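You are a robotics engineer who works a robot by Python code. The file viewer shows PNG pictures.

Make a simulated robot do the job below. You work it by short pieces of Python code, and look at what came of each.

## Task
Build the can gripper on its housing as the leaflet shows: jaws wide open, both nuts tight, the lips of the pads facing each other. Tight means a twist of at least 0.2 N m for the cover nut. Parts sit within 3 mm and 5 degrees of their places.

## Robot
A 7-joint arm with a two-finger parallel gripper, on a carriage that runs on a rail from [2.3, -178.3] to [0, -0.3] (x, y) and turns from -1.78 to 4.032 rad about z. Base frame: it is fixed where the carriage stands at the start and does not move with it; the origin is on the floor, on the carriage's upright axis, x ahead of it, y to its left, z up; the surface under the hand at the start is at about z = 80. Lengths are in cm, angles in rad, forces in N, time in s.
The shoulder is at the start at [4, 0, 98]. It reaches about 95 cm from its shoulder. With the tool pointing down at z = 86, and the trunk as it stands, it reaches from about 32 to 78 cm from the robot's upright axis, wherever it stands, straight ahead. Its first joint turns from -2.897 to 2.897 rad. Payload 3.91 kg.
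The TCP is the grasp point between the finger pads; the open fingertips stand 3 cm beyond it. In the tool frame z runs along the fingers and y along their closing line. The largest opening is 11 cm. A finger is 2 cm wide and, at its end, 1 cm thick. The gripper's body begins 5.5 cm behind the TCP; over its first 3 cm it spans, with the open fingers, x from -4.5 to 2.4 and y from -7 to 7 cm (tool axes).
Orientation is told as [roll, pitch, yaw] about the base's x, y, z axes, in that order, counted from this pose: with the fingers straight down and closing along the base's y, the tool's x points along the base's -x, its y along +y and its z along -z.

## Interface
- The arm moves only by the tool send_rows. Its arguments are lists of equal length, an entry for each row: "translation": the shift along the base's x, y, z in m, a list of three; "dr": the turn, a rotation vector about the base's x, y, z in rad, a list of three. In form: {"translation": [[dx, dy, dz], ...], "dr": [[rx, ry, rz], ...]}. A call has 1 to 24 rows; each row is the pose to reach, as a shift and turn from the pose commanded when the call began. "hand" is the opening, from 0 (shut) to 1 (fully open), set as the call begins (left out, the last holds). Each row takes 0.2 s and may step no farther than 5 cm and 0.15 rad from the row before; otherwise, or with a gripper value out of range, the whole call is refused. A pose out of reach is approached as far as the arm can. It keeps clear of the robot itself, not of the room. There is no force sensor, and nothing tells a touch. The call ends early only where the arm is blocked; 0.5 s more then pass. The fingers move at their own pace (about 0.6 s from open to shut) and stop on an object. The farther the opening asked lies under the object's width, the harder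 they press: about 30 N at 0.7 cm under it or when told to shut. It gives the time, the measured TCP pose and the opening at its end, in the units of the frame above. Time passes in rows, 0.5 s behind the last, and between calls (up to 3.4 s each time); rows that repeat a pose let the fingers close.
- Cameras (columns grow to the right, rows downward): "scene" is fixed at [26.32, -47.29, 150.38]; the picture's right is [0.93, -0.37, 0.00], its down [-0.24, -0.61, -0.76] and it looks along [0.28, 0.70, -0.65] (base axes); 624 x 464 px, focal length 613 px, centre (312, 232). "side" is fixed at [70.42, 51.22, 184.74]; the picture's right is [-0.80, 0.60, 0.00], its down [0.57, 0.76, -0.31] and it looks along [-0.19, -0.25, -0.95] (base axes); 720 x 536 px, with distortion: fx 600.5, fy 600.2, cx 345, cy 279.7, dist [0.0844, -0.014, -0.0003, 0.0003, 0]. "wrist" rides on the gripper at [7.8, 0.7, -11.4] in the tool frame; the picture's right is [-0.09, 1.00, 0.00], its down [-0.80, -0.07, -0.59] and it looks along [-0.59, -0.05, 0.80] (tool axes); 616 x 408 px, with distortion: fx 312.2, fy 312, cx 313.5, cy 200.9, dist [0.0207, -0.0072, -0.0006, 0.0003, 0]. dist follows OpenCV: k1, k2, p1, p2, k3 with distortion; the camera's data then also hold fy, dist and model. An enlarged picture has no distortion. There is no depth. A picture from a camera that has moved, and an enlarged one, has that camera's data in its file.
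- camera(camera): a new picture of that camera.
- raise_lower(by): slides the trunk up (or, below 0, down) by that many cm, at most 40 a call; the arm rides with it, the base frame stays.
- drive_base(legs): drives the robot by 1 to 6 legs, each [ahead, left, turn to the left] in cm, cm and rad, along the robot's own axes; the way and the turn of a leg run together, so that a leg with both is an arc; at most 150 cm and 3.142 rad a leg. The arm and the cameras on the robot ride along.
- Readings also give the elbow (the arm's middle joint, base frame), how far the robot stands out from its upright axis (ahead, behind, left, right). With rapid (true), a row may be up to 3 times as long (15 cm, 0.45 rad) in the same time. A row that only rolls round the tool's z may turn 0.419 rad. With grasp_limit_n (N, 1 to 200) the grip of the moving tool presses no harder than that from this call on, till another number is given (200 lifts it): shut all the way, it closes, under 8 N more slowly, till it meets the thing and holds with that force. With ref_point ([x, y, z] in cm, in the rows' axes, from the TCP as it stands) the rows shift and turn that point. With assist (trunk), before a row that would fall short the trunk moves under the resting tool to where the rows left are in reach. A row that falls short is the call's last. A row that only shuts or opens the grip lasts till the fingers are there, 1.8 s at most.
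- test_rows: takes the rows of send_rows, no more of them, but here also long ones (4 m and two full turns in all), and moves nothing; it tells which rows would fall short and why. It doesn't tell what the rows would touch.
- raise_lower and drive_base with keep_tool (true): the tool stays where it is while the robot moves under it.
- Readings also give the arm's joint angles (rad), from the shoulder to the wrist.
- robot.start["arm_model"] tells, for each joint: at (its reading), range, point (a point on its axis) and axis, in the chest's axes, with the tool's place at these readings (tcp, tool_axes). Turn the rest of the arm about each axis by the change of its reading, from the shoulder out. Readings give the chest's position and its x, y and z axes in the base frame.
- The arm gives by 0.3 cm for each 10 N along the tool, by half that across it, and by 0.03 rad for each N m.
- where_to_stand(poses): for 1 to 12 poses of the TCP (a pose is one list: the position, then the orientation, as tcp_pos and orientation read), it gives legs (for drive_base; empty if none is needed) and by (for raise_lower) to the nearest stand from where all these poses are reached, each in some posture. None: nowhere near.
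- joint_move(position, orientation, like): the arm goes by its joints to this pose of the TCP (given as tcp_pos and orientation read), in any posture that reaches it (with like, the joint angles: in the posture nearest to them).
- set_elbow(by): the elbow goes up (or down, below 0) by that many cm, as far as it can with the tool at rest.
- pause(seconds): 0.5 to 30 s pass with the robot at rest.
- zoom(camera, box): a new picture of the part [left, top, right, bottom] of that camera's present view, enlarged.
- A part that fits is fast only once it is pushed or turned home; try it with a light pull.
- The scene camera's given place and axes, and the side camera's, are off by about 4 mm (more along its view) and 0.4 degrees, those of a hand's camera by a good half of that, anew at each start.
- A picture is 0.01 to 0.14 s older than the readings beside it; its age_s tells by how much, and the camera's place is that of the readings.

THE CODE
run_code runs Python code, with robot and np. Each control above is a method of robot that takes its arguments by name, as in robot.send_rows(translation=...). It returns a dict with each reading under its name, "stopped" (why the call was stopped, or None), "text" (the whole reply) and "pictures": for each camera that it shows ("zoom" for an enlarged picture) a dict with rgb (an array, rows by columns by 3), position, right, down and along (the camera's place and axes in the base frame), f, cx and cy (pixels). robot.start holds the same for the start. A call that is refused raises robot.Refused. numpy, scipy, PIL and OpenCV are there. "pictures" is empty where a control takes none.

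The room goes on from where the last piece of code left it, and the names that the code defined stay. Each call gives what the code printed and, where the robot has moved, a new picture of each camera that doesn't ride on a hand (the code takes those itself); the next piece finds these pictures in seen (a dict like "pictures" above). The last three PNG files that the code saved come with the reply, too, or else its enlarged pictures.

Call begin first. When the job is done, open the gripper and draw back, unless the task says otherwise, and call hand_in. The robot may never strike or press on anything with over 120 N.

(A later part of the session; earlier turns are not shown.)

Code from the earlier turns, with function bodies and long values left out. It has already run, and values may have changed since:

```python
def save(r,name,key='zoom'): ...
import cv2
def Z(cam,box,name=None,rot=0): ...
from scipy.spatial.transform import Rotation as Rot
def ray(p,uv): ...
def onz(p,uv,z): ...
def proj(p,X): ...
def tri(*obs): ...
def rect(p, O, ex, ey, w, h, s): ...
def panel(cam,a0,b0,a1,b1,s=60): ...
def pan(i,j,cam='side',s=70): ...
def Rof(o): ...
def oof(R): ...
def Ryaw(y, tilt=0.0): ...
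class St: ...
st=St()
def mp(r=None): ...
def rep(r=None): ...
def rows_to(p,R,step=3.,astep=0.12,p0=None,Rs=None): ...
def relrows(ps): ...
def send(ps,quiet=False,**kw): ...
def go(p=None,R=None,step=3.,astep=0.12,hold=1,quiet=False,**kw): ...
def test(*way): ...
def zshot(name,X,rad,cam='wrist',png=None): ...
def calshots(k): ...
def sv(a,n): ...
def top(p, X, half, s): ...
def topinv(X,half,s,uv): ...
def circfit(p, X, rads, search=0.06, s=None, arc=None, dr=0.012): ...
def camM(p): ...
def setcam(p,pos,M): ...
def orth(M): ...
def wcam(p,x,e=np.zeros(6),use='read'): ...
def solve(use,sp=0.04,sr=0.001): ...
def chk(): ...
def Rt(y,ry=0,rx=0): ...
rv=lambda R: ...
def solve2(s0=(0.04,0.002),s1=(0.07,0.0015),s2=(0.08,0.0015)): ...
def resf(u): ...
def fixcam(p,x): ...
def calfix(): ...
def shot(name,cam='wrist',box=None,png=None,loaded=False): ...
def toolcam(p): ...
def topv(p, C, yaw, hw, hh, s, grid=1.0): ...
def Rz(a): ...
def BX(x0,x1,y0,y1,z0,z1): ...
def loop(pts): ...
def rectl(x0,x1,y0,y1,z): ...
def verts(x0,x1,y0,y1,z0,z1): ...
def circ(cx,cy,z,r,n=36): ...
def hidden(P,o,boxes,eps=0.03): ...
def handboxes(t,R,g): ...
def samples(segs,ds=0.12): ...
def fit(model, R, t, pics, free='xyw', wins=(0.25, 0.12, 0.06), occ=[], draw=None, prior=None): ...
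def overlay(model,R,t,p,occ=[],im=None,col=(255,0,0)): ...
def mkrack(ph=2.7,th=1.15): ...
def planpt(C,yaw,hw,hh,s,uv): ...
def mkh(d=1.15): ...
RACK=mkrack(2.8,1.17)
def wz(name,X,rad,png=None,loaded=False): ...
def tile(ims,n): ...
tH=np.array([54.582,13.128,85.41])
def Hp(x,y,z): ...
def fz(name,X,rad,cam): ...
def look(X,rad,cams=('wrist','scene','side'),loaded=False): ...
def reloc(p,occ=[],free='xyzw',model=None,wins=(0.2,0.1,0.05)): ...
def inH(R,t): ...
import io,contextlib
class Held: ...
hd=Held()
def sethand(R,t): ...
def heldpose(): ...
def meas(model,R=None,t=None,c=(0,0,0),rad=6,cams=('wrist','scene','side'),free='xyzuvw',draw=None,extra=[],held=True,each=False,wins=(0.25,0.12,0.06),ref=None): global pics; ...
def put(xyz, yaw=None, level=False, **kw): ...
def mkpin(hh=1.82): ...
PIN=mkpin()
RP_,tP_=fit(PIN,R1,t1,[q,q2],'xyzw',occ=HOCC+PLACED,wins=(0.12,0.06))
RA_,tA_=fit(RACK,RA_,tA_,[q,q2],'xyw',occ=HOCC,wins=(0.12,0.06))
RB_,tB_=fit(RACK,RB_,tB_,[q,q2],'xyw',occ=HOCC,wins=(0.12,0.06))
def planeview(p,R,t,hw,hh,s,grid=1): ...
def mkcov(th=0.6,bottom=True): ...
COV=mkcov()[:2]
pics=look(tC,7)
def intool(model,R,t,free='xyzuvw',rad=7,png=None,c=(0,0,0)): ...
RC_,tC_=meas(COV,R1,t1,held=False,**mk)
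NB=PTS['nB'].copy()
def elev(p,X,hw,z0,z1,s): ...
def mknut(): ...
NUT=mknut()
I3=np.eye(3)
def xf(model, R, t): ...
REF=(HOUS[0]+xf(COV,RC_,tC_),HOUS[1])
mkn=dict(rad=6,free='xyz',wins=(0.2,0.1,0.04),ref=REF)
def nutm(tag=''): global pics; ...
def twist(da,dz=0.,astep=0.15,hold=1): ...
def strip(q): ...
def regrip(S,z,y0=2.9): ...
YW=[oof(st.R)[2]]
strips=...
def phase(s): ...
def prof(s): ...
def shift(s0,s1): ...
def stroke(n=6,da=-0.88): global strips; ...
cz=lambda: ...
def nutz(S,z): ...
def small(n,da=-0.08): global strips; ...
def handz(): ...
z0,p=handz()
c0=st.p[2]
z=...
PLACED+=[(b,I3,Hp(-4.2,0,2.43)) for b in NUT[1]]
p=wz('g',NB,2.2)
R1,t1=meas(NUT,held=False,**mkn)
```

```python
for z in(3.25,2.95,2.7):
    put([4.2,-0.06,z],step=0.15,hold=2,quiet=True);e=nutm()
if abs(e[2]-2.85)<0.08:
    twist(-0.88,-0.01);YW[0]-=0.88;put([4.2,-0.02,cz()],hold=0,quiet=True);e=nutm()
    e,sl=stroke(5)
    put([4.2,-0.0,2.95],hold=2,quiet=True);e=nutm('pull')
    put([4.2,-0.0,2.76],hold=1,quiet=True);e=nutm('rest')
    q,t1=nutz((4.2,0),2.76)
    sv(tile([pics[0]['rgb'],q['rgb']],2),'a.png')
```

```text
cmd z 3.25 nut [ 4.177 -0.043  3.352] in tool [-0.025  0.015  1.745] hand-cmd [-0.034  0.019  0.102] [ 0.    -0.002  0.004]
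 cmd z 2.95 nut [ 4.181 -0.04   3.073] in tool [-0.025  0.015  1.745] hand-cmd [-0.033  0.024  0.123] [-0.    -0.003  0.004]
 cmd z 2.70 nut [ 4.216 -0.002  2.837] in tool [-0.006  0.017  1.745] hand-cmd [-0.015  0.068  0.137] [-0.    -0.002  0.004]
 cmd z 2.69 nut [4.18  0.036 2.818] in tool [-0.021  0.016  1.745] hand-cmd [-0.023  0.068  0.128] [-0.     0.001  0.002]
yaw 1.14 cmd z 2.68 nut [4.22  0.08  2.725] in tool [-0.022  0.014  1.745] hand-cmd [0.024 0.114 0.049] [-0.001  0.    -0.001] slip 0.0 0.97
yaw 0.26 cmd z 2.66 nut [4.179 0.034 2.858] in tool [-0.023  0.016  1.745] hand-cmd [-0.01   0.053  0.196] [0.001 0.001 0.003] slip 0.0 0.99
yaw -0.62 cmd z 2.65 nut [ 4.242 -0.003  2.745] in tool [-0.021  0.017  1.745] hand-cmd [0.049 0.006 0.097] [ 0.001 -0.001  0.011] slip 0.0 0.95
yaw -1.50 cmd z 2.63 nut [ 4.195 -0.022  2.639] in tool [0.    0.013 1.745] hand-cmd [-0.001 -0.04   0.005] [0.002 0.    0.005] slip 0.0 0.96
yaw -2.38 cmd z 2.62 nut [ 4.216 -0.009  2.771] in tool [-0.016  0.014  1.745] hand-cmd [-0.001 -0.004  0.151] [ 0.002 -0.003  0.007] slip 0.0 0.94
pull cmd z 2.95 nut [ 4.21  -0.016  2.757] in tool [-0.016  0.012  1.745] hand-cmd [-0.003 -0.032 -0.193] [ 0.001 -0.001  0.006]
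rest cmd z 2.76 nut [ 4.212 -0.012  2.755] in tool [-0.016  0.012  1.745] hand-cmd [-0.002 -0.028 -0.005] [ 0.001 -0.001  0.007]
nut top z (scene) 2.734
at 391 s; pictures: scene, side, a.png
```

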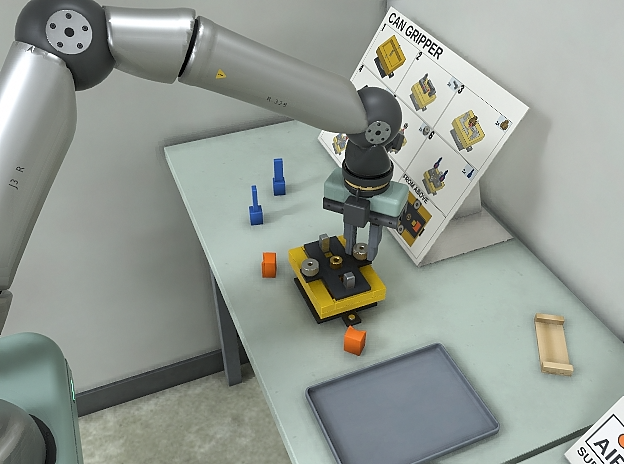

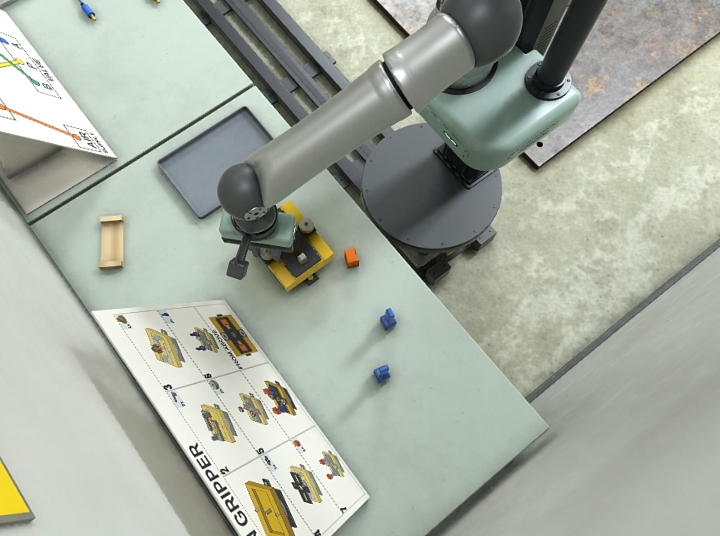

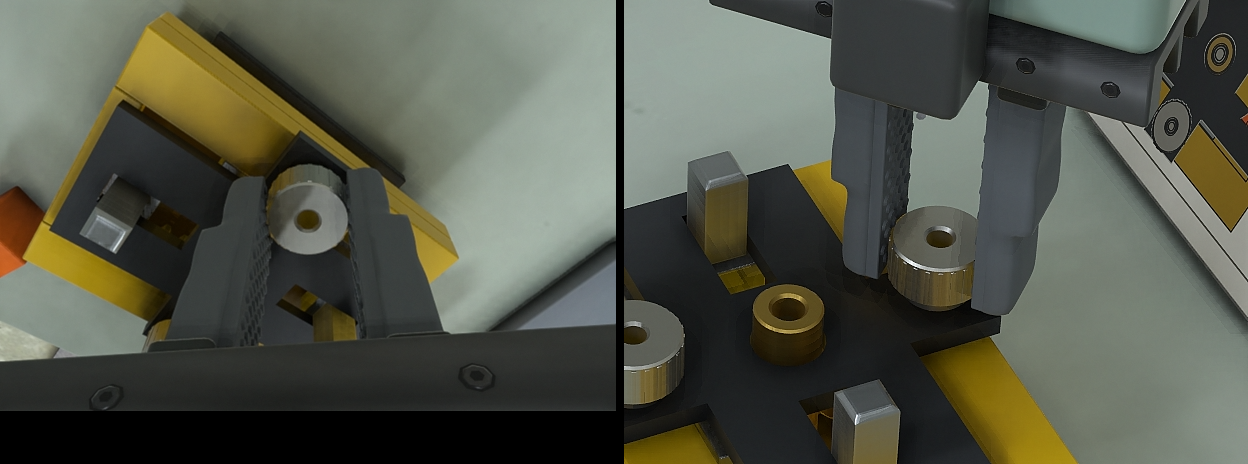

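```python
zn=t1[2]-tH[2]
for k in range(4):
    with contextlib.redirect_stdout(io.StringIO()) as f:
        regrip((4.2,-0.03),zn-0.06);e=nutm('regrip');e,sl=stroke()
    print([l.split('slip')[-1] for l in f.getvalue().splitlines()[1:]],'yaw',YW[0])
    q,t1=nutz((4.2,0),zn-0.08);zn=t1[2]-tH[2]
    if sl: break
sv(np.vstack(strips),'a.png')
```

```text
[' 0.0 0.94', ' 0.0 0.95', ' -0.7 0.98', ' -0.2 0.94', ' 0.0 0.94', ' -0.5 0.95'] yaw -2.38
nut top z (scene) 2.648
[' 0.0 0.94', ' 0.0 0.97', ' 0.0 0.99', ' 0.0 0.97', ' 0.0 0.95', ' 0.0 0.93'] yaw -2.38
nut top z (scene) 2.565
[' 0.0 0.88', ' 0.0 0.92', ' 0.0 0.98', ' 0.0 0.91', ' 0.0 0.94', ' 0.0 0.92'] yaw -2.38
nut top z (scene) 2.479
[' 0.0 0.87', ' 0.0 0.93', ' -0.2 0.96', ' 0.0 0.88', ' 4.3 0.83'] yaw -1.5
nut top z (scene) 2.425
at 457 s; pictures: scene, side, a.png
```

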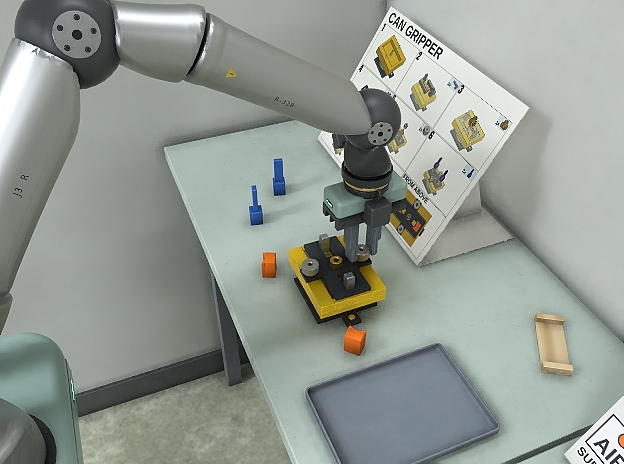

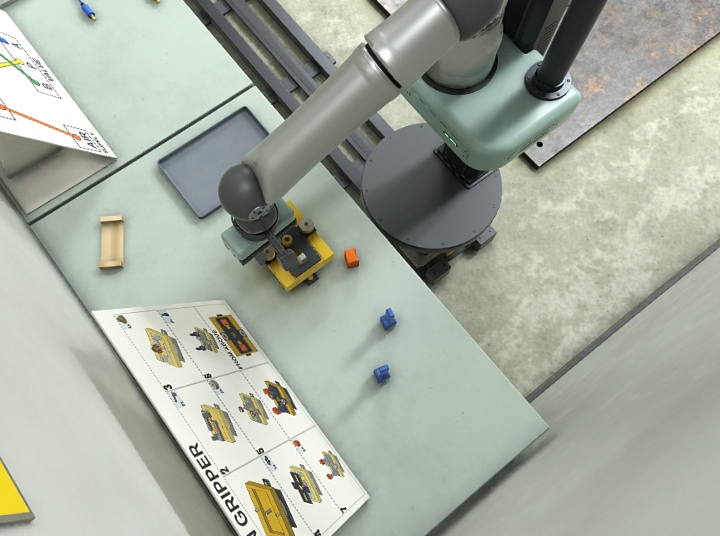

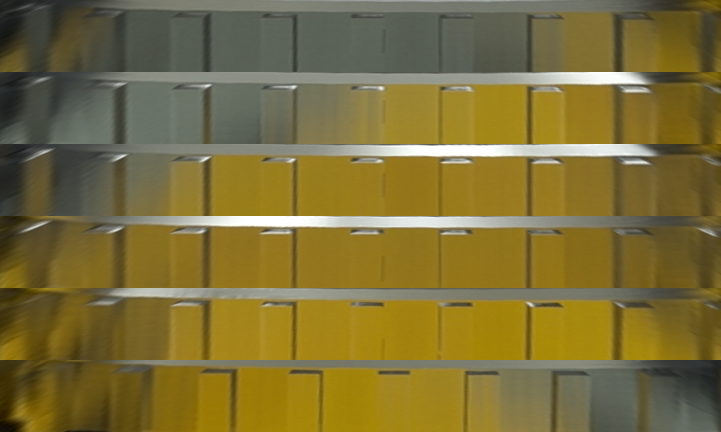

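```python
regrip((4.2,-0.03),2.37,y0=1.9);e=nutm('regrip')
small(24)
sv(np.vstack(strips[::3]),'a.png')
```

```text
regrip cmd z 2.37 nut [ 4.179 -0.02   2.553] in tool [0.075 0.025 1.72 ] hand-cmd [-0.02   0.088  0.183] [0.    0.001 0.008]
yaw 1.82 lag 0.0124 read 0.0100 slip deg 0.0 0.99 of 4.6 gap 2.39
yaw 1.74 lag 0.0130 read 0.0100 slip deg 0.0 0.98 of 4.6 gap 2.39
yaw 1.66 lag 0.0093 read 0.0060 slip deg 0.0 0.98 of 4.6 gap 2.39
yaw 1.58 lag 0.0129 read 0.0090 slip deg 0.0 0.99 of 4.6 gap 2.39
yaw 1.50 lag 0.0108 read 0.0080 slip deg 0.0 0.99 of 4.6 gap 2.39
yaw 1.42 lag 0.0108 read 0.0090 slip deg 0.0 0.99 of 4.6 gap 2.39
yaw 1.34 lag 0.0133 read 0.0090 slip deg -3.2 0.97 of 4.6 gap 2.41
yaw 1.26 lag 0.0054 read 0.0040 slip deg -4.7 0.96 of 4.6 gap 2.39
yaw 1.18 lag 0.0063 read 0.0050 slip deg -4.0 0.78 of 4.6 gap 2.35
yaw 1.10 lag 0.0097 read 0.0080 slip deg -4.2 0.94 of 4.6 gap 2.36
yaw 1.02 lag 0.0127 read 0.0120 slip deg -3.8 0.94 of 4.6 gap 2.33
yaw 0.94 lag 0.0146 read 0.0120 slip deg -0.5 0.99 of 4.6 gap 2.33
yaw 0.86 lag 0.0138 read 0.0110 slip deg -0.3 1.0 of 4.6 gap 2.33
yaw 0.78 lag 0.0142 read 0.0140 slip deg -0.5 0.98 of 4.6 gap 2.36
yaw 0.70 lag 0.0134 read 0.0110 slip deg -0.3 0.98 of 4.6 gap 2.36
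yaw 0.62 lag 0.0104 read 0.0100 slip deg -0.3 1.0 of 4.6 gap 2.36
yaw 0.54 lag 0.0154 read 0.0120 slip deg -0.5 0.99 of 4.6 gap 2.36
yaw 0.46 lag 0.0163 read 0.0140 slip deg -0.3 0.99 of 4.6 gap 2.36
yaw 0.38 lag 0.0167 read 0.0160 slip deg -0.2 1.0 of 4.6 gap 2.36
yaw 0.30 lag 0.0136 read 0.0140 slip deg -0.2 0.98 of 4.6 gap 2.36
yaw 0.22 lag 0.0164 read 0.0140 slip deg -0.3 1.0 of 4.6 gap 2.36
yaw 0.14 lag 0.0112 read 0.0100 slip deg -3.8 0.88 of 4.6 gap 2.38
yaw 0.06 lag 0.0111 read 0.0090 slip deg -4.0 0.96 of 4.6 gap 2.39
yaw -0.02 lag 0.0124 read 0.0100 slip deg -4.2 0.96 of 4.6 gap 2.39
at 485 s; pictures: scene, side, a.png
```

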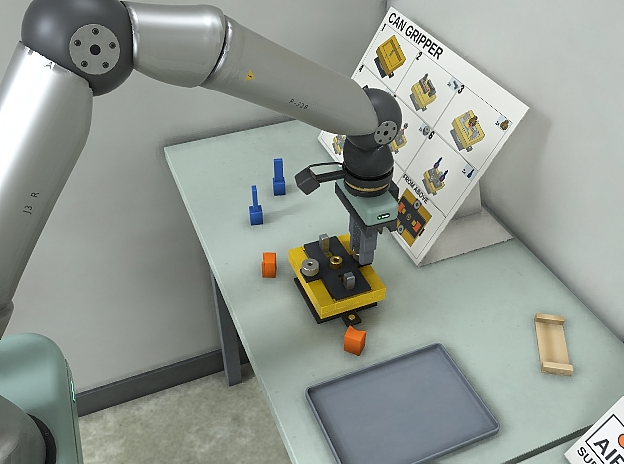

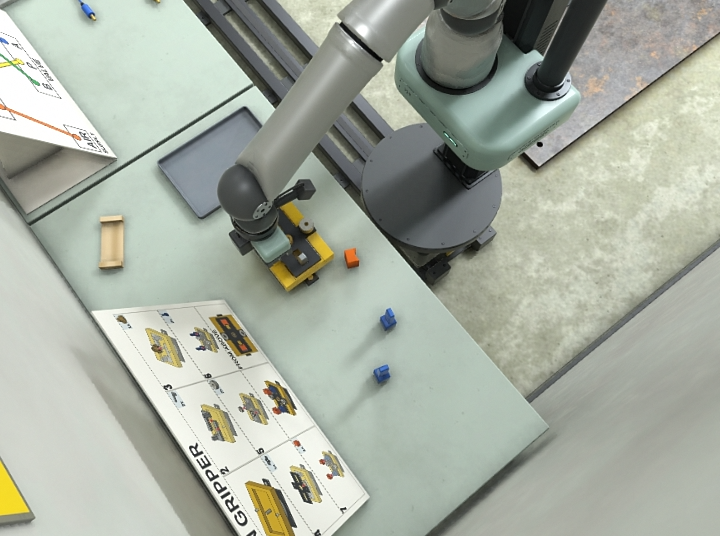

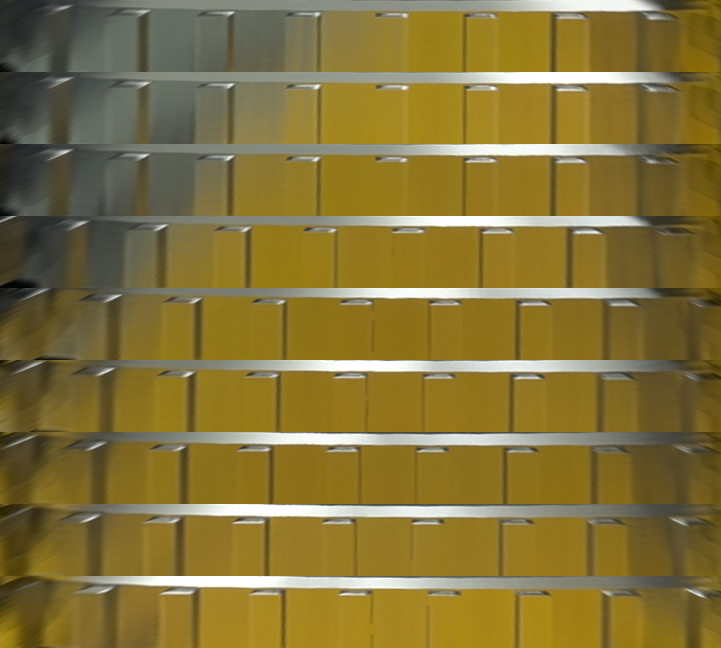

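```python
small(6)
go(hand=0.32,hold=3);go(st.p+[0,0,4.5],step=1.5,hold=0)
PLACED=PLACED[:-5]+[(b,I3,Hp(4.2,0,2.43)) for b in NUT[1]]
hd.t=np.array([0,0,1.72])
go(Hp(-4.2,-0.03,8.6),Ryaw(1.7),hold=0);YW[0]=1.7
put([-4.2,-0.03,2.36],step=1,hold=2);e=nutm()
go(hand=0,hold=4);e=nutm()
small(9)
sv(np.vstack(strips),'a.png')
```

```text
yaw -0.10 lag 0.0111 read 0.0060 slip deg -4.2 0.79 of 4.6 gap 2.38
yaw -0.18 lag 0.0078 read 0.0050 slip deg -4.7 0.94 of 4.6 gap 2.31
yaw -0.26 lag 0.0142 read 0.0100 slip deg -4.0 0.93 of 4.6 gap 2.31
yaw -0.34 lag 0.0157 read 0.0120 slip deg -3.7 0.95 of 4.6 gap 2.37
yaw -0.42 lag 0.0196 read 0.0150 slip deg -2.2 0.98 of 4.6 gap 2.33
yaw -0.50 lag 0.0180 read 0.0120 slip deg -4.0 0.97 of 4.6 gap 2.39
t491.3 pos [58.86 13.13 89.82] ori [ 0.001 -0.001 -0.498] gap 3.52 | err [ 0.078 -0.019  0.32 ] [ 0.    -0.001  0.002] | None
t492.3 pos [58.64 13.17 94.3 ] ori [ 0.002 -0.003 -0.498] gap 3.52 | err [-0.142  0.021  0.3  ] [ 0.    -0.004  0.002] | None
t496.6 pos [50.48 13.02 94.28] ori [ 0.004 -0.002  1.703] gap 3.52 | err [ 0.097 -0.027  0.27 ] [0.001 0.004 0.003] | None
t498.2 pos [50.35 13.13 89.86] ori [0.002 0.    1.703] gap 3.52 | err [-0.033  0.083  0.37 ] [-0.     0.002  0.003] | None
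 cmd z 2.36 nut [-4.14  -0.064  2.591] in tool [ 0.101 -0.     1.72 ] hand-cmd [0.05  0.067 0.231] [-0.     0.002  0.006]
t499.6 pos [50.35 13.13 89.86] ori [0.002 0.    1.703] gap 2.38 | err [-0.033  0.083  0.37 ] [-0.     0.002  0.003] | None
 cmd z 2.36 nut [-4.159 -0.049  2.581] in tool [0.092 0.015 1.72 ] hand-cmd [0.046 0.074 0.221] [-0.     0.001  0.006]
yaw 1.62 lag 0.0106 read 0.0070 slip deg -4.0 0.89 of 4.6 gap 2.37
yaw 1.54 lag 0.0107 read 0.0080 slip deg -4.7 0.86 of 4.6 gap 2.35
yaw 1.46 lag 0.0132 read 0.0100 slip deg -4.0 0.89 of 4.6 gap 2.37
yaw 1.38 lag 0.0156 read 0.0120 slip deg -3.8 0.92 of 4.6 gap 2.36
yaw 1.30 lag 0.0166 read 0.0130 slip deg -3.8 0.94 of 4.6 gap 2.37
yaw 1.22 lag 0.0160 read 0.0120 slip deg -3.8 0.9 of 4.6 gap 2.37
yaw 1.14 lag 0.0132 read 0.0100 slip deg -4.5 0.92 of 4.6 gap 2.37
yaw 1.06 lag 0.0134 read 0.0090 slip deg -4.3 0.97 of 4.6 gap 2.37
yaw 0.98 lag 0.0128 read 0.0060 slip deg -4.3 0.76 of 4.6 gap 2.38
at 508 s; pictures: scene, side, a.png
```

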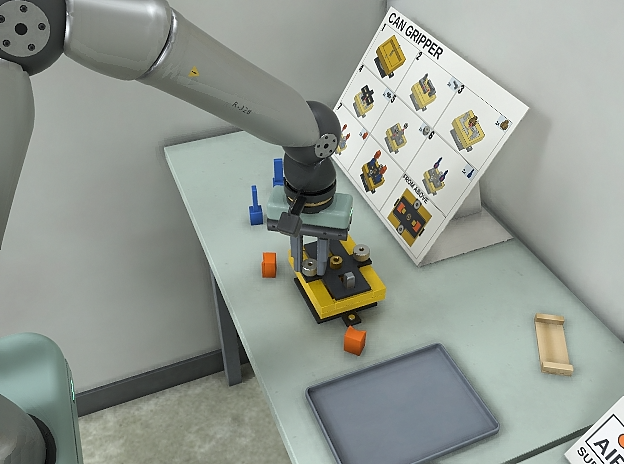

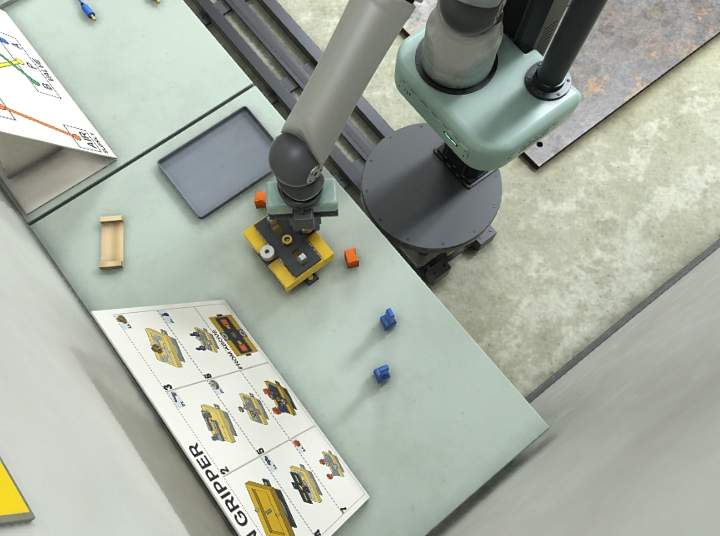

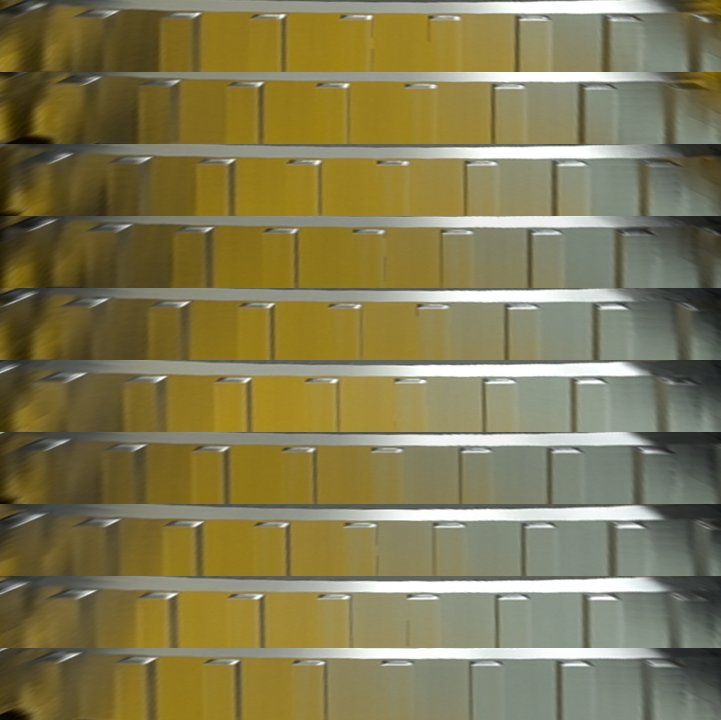

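```python
go(hand=0.32,hold=3);go(st.p+[0,0,5],step=1.5,hold=0)
PLACED+=[(b,I3,Hp(-4.2,0,2.43)) for b in NUT[1]]
def resync(poses):
    D=[]
    for p_,R_ in poses:
        go(p_,R_,hold=2,quiet=True)
        with contextlib.redirect_stdout(io.StringIO()): p=reloc(wz('g',tH,7,loaded=True),PLACED,model=REF,wins=(0.3,0.15,0.08,0.05))
        D.append(np.r_[p['t']-st.p,rv(p['Rt']@st.R.T)]);print(D[-1],mp()[0]-st.p)
    D=np.mean(D,0);st.p=st.p+D[:3];st.R=Rot.from_rotvec(D[3:]).as_matrix()@st.R;print('resync',D)
resync([(Hp(0,2,9.5),Ryaw(1.2)),(Hp(0,-1,10),Ryaw(0.5)),(Hp(1,1,9),Ryaw(0))])
FA0=np.array([48.8,34.5,83]);FB0=np.array([55.5,41.2,83])
go([46,15,103],Ryaw(0),hand=0.8,hold=0,quiet=True);go([42,0,105],hold=0)
fs={}
for n,X in(('A',FA0),('B',FB0)):
    for cam in('side','scene'): fs[n+cam]=zshot('f'+n+cam,X+[0,0,1],4.5,cam)
sv(tile([fs[k]['rgb'] for k in('Aside','Ascene','Bside','Bscene')],2),'a.png')
```

```text
t508.9 pos [50.32 13.12 89.84] ori [-0.002 -0.002  0.984] gap 3.54 | err [-0.063  0.073  0.35 ] [ 0.001 -0.003  0.004] | None
t510.1 pos [50.44 13.28 94.61] ori [-0.002 -0.002  0.984] gap 3.54 | err [0.057 0.233 0.12 ] [ 0.001 -0.003  0.004] | None
[ 0.004  0.059  0.1   -0.001  0.002  0.006] [0.082 0.042 0.27 ]
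[ 0.013  0.054  0.189 -0.    -0.002  0.003] [0.046 0.062 0.21 ]
[-0.009  0.078  0.279 -0.001  0.     0.01 ] [-0.06  0.21  0.35]
resync [ 0.003  0.064  0.189 -0.001  0.     0.007]
t517.4 pos [ 42.07  -0.14 105.08] ori [ 0.003  0.    -0.006] gap 8.84 | err [ 0.07 -0.14  0.08] [ 0.003 -0.    -0.006] | None
at 517 s; pictures: scene, side, a.png
```

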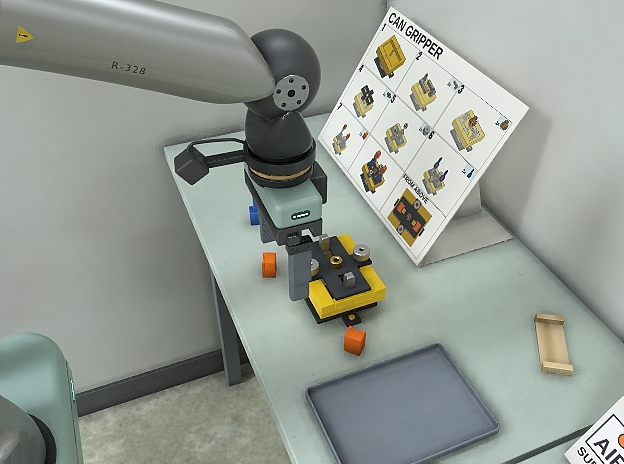

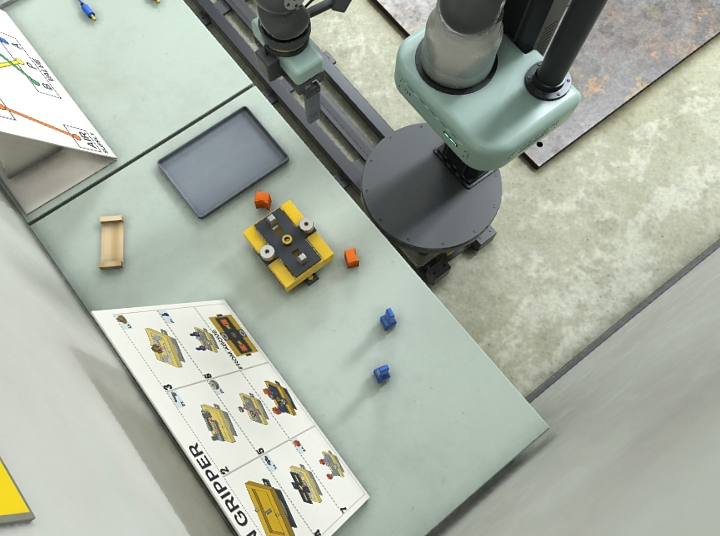

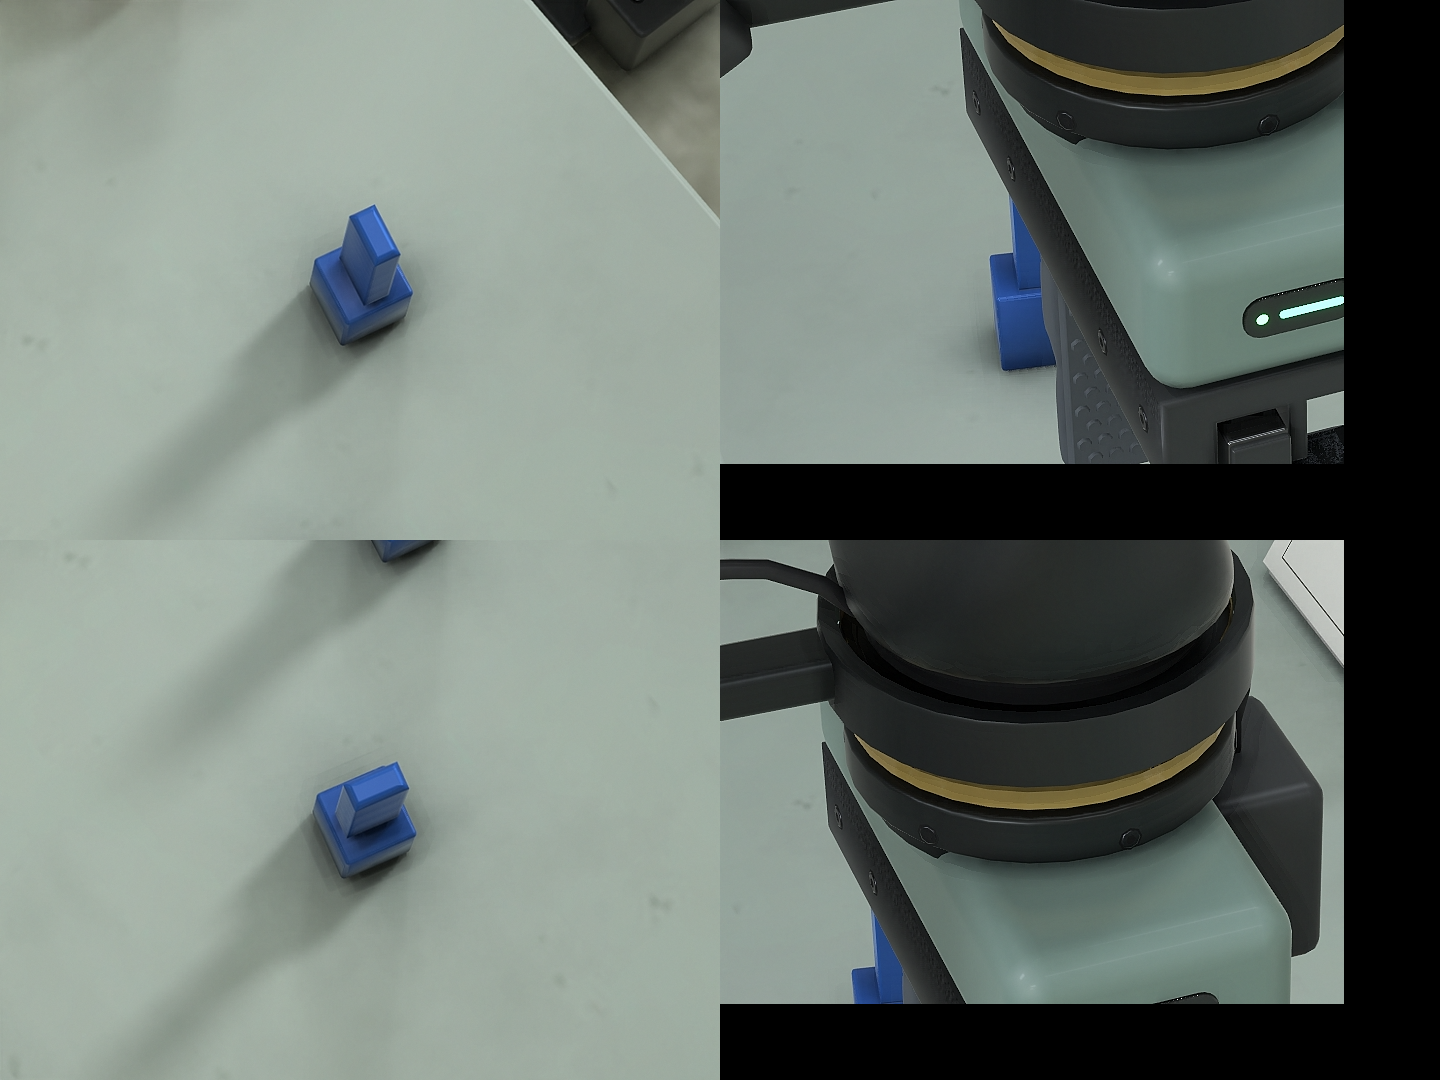

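```python
go([54,38,97],Ryaw(0),hand=0.8,hold=2)
for n,X in(('A',FA0),('B',FB0)):
    fs[n+'scene']=zshot('f'+n+'scene',X+[0,0,1],4.5,'scene');fs[n+'w']=wz('f'+n+'w',X+[0,0,1],4)
sv(tile([fs[k]['rgb'] for k in('Aw','Ascene','Bw','Bscene')],2),'a.png')
```

```text
t520.6 pos [53.92 38.   96.85] ori [ 0.001  0.001 -0.006] gap 8.84 | err [-0.08  0.   -0.15] [ 0.001  0.001 -0.006] | None
at 521 s; pictures: scene, side, a.png
```

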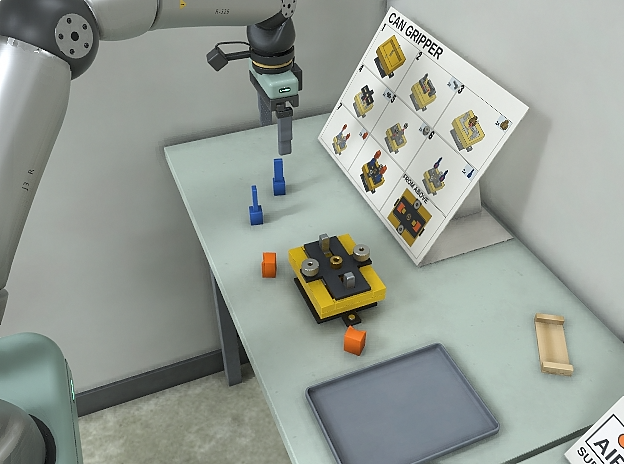

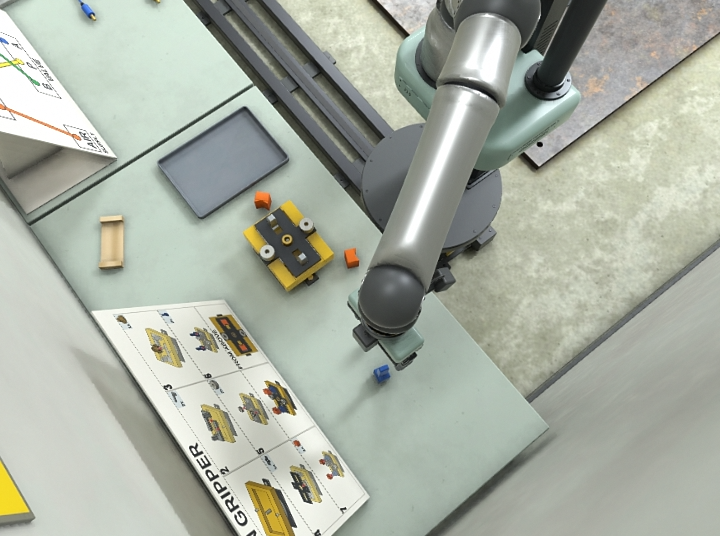

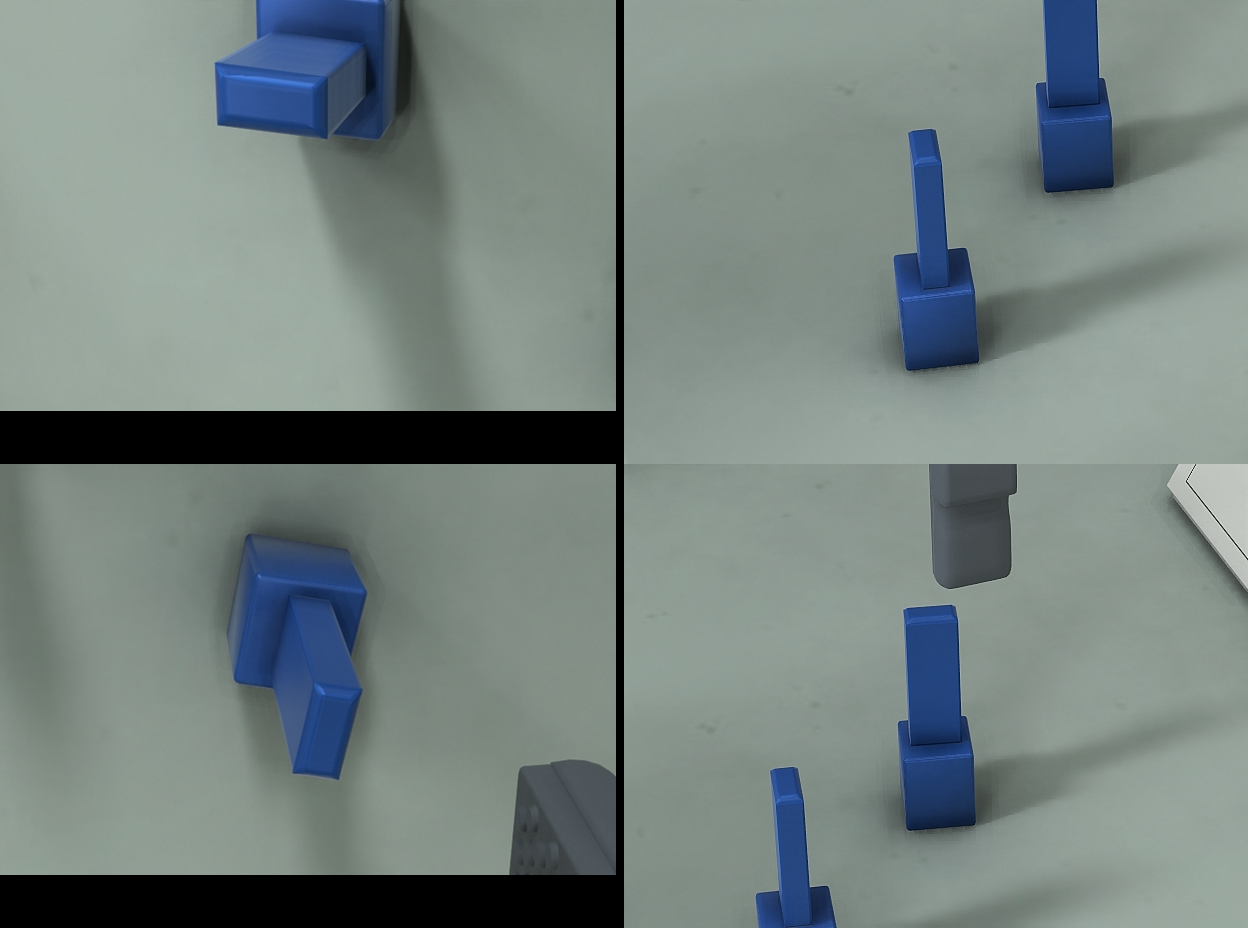

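```python
tA_top,e=tri((fs['Aside'],(375,235)),(fs['Ascene'],(925-624,141)),(fs['Aw'],(270,100)));print(tA_top,e)
tB_top,e=tri((fs['Bside'],(377,786-540)),(fs['Bscene'],(930-624,611-464)),(fs['Bw'],(327,733-464)));print(tB_top,e)
X,e=tri((fs['Bside'],(343,868-540)),(fs['Bscene'],(967-624,718-464)));print('base top corner',X,e)
X,e=tri((fs['Bw'],(258,571-464)),(fs['Bscene'],(903-624,758-464)));print('base top corner',X,e)
yb=np.radians(-10)
ims=[topv(fs[k],[tB_top[0],tB_top[1],z],yb,1.6,1.6,110,grid=0.5) for z in(tB_top[2],82.8) for k in('Bside','Bw','Bscene')]
ims+=[topv(fs[k],[tA_top[0],tA_top[1],z],np.radians(80),1.6,1.6,110,grid=0.5) for z in(82.8,) for k in('Aside','Aw','Ascene')]
sv(tile(ims,3),'a.png')
```

```text
[48.612 34.499 87.494] [0.017, 0.018, 0.025]
[55.266 41.105 87.443] [0.013, 0.011, 0.008]
base top corner [56.647 41.866 82.586] [0.041, 0.041]
base top corner [53.972 40.375 82.778] [0.001, 0.001]
at 521 s; pictures: a.png
```

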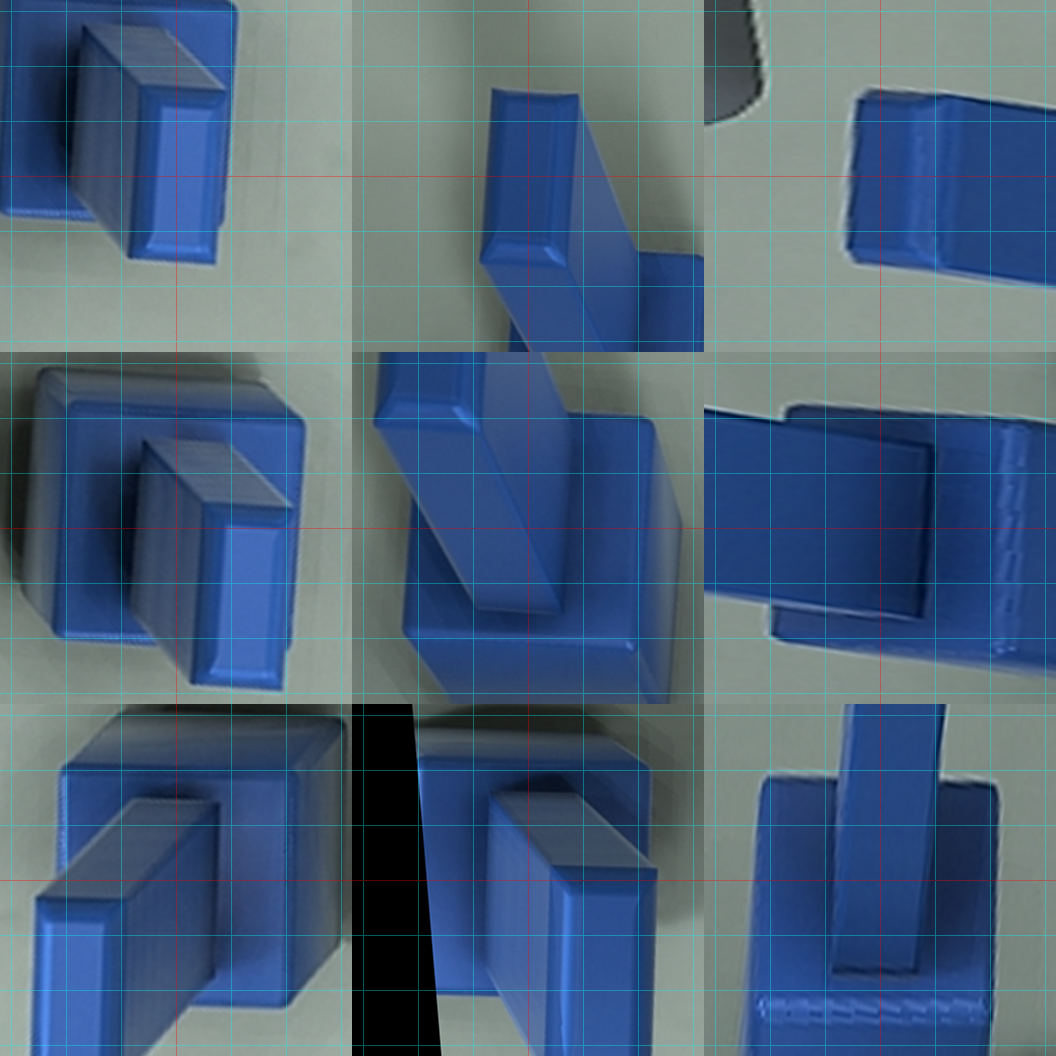

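```python
def mkfin(b=1.07,hb=2.72,hl=4.75):
    s=rectl(-b,b,-b,b,-0.03)+verts(-b+.015,b-.015,-b+.015,b-.015,-hb+0.1,-0.1)+rectl(-b,b,-b,b,-hb+0.03)+verts(-.79,.79,-.39,.39,0,hl-0.2)+rectl(-.8,.8,-.4,.4,0)+rectl(-.78,.78,-.38,.38,hl-0.13)
    return s,[BX(-b,b,-b,b,-hb,0),BX(-.8,.8,-.4,.4,0,hl-0.1)]
FIN=mkfin()
RFB,tFB=fit(FIN,Rz(np.radians(-13.5)),[55.27,41.1,82.72],[fs['B'+k] for k in('side','scene','w')],'xyzw',wins=(0.15,0.08,0.05))
RFA,tFA=fit(FIN,Rz(np.radians(78.5)),[48.61,34.5,82.72],[fs['A'+k] for k in('side','scene','w')],'xyzw',wins=(0.15,0.08,0.05))
def crop(p,X,r,im=None):
    im=p['rgb'] if im is None else im;c=proj(p,X);h=r*p['f']/np.linalg.norm(np.array(X)-p['position'])
    M=np.array([[200/h,0,200-c[0]*200/h],[0,200/h,200-c[1]*200/h]]);return cv2.warpAffine(im,M,(400,400),flags=cv2.INTER_CUBIC)
a=[crop(fs['B'+k],tFB+[0,0,1],3.7,overlay(FIN,RFB,tFB,fs['B'+k])) for k in('side','scene','w')]
aF=Rot.from_matrix(RFA).as_euler('xyz')[2]
go([tFA[0],tFA[1],93],Ryaw(aF),hand=0.2,hold=2)
p=wz('g',tFA+[0,0,1],3.5);R1,t1=fit(FIN,RFA,tFA,[p],'xyw',wins=(0.2,0.1,0.05))
go([t1[0],t1[1],tFA[2]+3.15],step=1.2,hold=2)
p=wz('g',tFA+[0,0,1],3.5);R1,t1=fit(FIN,RFA,tFA,[p],'xyw',wins=(0.2,0.1,0.05));print('in tool',p['Rt'].T@(t1-p['t']))
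sv(tile(a+[overlay(FIN,R1,t1,p)[:400,108:508]],4),'a.png')
```

```text
fit t [55.284 41.091 82.752] rpy [  0.      0.    -14.533] n 930 med 0.013 sd [0.007 0.006 0.013 0.007]
fit t [48.617 34.492 82.725] rpy [ 0.     0.    77.813] n 867 med 0.018 sd [0.005 0.007 0.016 0.006]
t523.5 pos [48.73 34.45 93.01] ori [ 0.001 -0.002  1.353] gap 2.21 | err [ 0.113 -0.042  0.01 ] [ 0.002  0.001 -0.005] | None
fit t [48.56  34.484 82.725] rpy [ 0.     0.    77.094] n 292 med 0.016 sd [0.009 0.015 0.011]
t525.2 pos [48.53 34.25 85.88] ori [ 0.001 -0.002  1.352] gap 2.21 | err [-0.03  -0.234  0.005] [ 0.002  0.001 -0.006] | None
fit t [48.498 34.416 82.725] rpy [ 0.     0.    78.295] n 272 med 0.01 sd [0.008 0.011 0.009]
in tool [0.05  0.021 3.155]
at 525 s; pictures: scene, side, a.png
```

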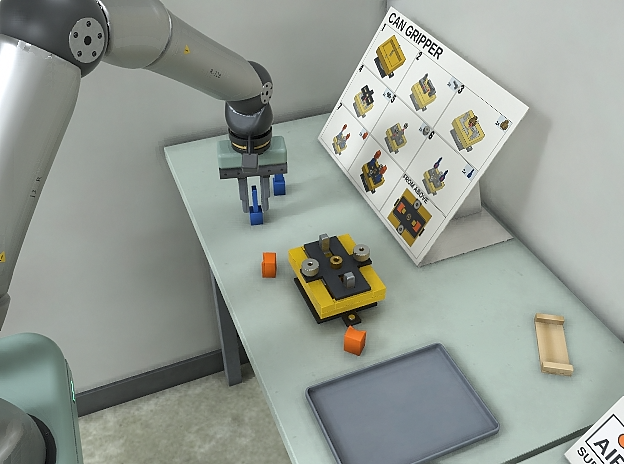

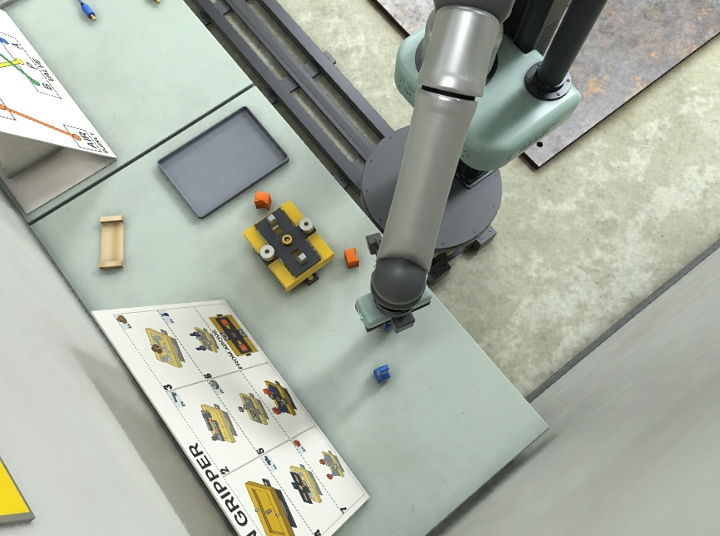

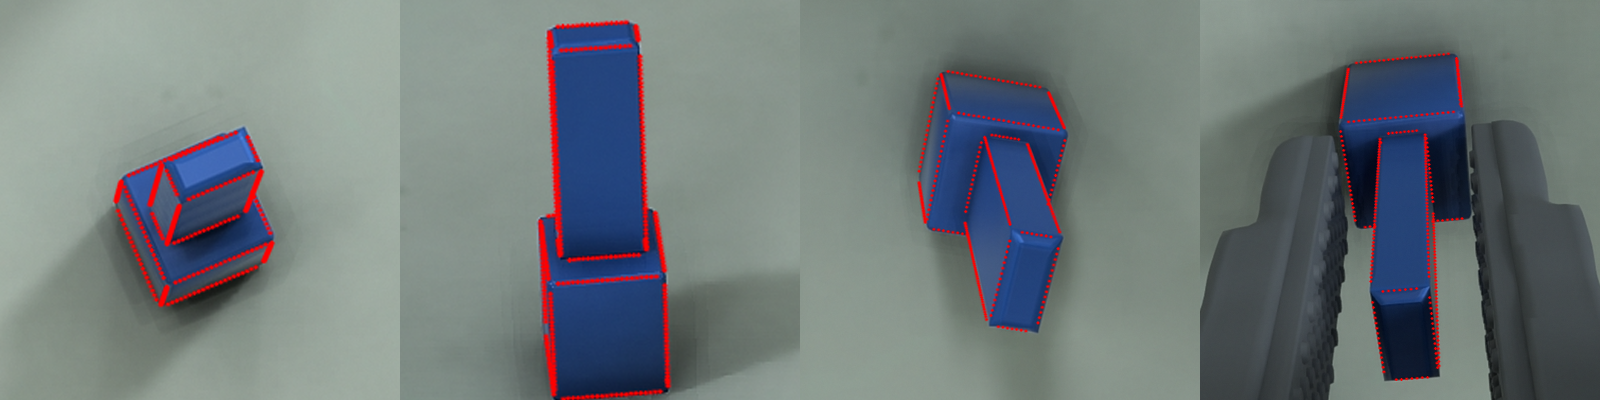

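```python
go(st.p+st.R@[0.05,0.02,0.05],hand=0,hold=5)
hd.R,hd.t=intool(FIN,RFA,t1,free='xyw',rad=3.5,c=(0,0,1))
POST=(verts(-.595,.595,-.595,.595,0.75,2.55)+rectl(-.48,.48,-.48,.48,2.8),[BX(-.6,.6,-.6,.6,0,2.68)])
COCC=[(b,RC_,tC_) for b in COV[1]]+[(b,I3,Hp(x,0,2.43)) for b in NUT[1] for x in(-4.2,4.2)]+[(b,RP_,tP_) for b in PIN[1]]
q=zshot('q',Hp(0,0,1.5),6,'scene');q2=zshot('q2',Hp(0,0,1.5),6,'side')
RB_,tB_=fit(POST,RB_,tB_,[q,q2],'xy',occ=COCC,wins=(0.12,0.06));print(inH(RB_,tB_))
RA_,tA_=fit(POST,RA_,tA_,[q,q2],'xy',occ=COCC,wins=(0.12,0.06));print(inH(RA_,tA_))
PLACED=COCC+[(b,R_,t_) for b in RACK[1] for R_,t_ in((RA_,tA_),(RB_,tB_))]
pB=inH(RB_,tB_)[0];pA=inH(RA_,tA_)[0]
go(st.p+[0,0,1.5],step=0.5,hold=0)
go([48.6,32,97],step=2,hold=0)
put([pB[0],pB[1],8.5],0,step=2.5,hold=0)
put([pB[0],pB[1],5.85],0,step=1,hold=2)
mkf=dict(c=(0,-1,-1.5),rad=6,wins=(0.2,0.1,0.05),ref=REF)
R1,t1=meas(FIN,draw='a.png',each=True,held=False,**mkf)
```

```text
t526.8 pos [48.57 34.38 85.8 ] ori [ 0.001 -0.004  1.352] gap 0.68 | err [ 0.041 -0.059 -0.025] [ 0.004  0.    -0.006] | None
fit t [48.527 34.36  82.725] rpy [ 0.     0.    75.662] n 88 med 0.014 sd [0.045 0.038 0.05 ]
  in tool [ 0.077 -0.016  3.106] [ 179.888   -0.231 -178.173]
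fit t [54.595 17.725 85.357] rpy [   0.       0.    -179.542] n 144 med 0.007 sd [0.011 0.016]
(array([ 0.069,  4.596, -0.053]), array([  0.   ,   0.   , 179.758]))
fit t [54.675  8.574 85.36 ] rpy [0.    0.    0.906] n 147 med 0.011 sd [0.011 0.018]
(array([ 0.038, -4.554, -0.05 ]), array([0.   , 0.   , 0.206]))
t527.8 pos [48.6  34.3  87.33] ori [ 0.001 -0.002  1.352] gap 0.68 | err [ 0.071 -0.139  0.005] [ 0.002  0.001 -0.006] | None
t529.2 pos [48.59 31.97 96.97] ori [ 0.003 -0.002  1.352] gap 0.68 | err [-0.01 -0.03 -0.03] [ 0.003  0.003 -0.006] | None
t531.7 pos [54.58 17.55 97.09] ori [0.003 0.    0.045] gap 0.68 | err [-0.091 -0.194  0.074] [0.003 0.    0.001] | None
t532.8 pos [54.62 17.55 94.5 ] ori [ 0.003 -0.001  0.036] gap 0.68 | err [-0.051 -0.194  0.134] [ 0.003 -0.001 -0.008] | None
hand-cmd [-0.062 -0.097  0.058] [ 0.003  0.    -0.001]
fit t [54.629 17.705 91.254] rpy [0.053 1.674 2.078] n 207 med 0.01 sd [0.018 0.027 0.034 0.014 0.005 0.015]
in housing [0.103 4.576 5.844] [0.053 1.674 1.378]
fit t [54.626 17.706 91.254] rpy [0.053 1.674 2.11 ] n 92 med 0.009 sd [0.013 0.029 0.026]
fit t [54.632 17.704 91.254] rpy [0.053 1.674 2.056] n 114 med 0.01 sd [0.013 0.028 0.018]
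Traceback (most recent call last):
  File "code77", line 15, in <module>
    R1,t1=meas(FIN,draw='a.png',each=True,held=False,**mkf)
          ~~~~^^^^^^^^^^^^^^^^^^^^^^^^^^^^^^^^^^^^^^^^^^^^^
  File "code24", line 18, in meas
    for p in pics: fit(model,R1,t1,[p],'xyw',occ=HOCC+PLACED,wins=wins[1:])
                   ~~~^^^^^^^^^^^^^^^^^^^^^^^^^^^^^^^^^^^^^^^^^^^^^^^^^^^^^
  File "code20", line 47, in fit
    o=least_squares(res,np.zeros(len(idx)),loss='cauchy',f_scale=win/4);R,t=pose(o.x)
  File "code20", line 46, in res
    R1,t1=pose(x);return np.concatenate([((proj(p,P[I]@R1.T+t1)-m)*n).sum(1)/sc*w_ for p,I,m,n,sc,w_ in data])
                         ~~~~~~~~~~~~~~^^^^^^^^^^^^^^^^^^^^^^^^^^^^^^^^^^^^^^^^^^^^^^^^^^^^^^^^^^^^^^^^^^^^^^^
ValueError: need at least one array to concatenate
at 533 s; pictures: scene, side, a.png
```

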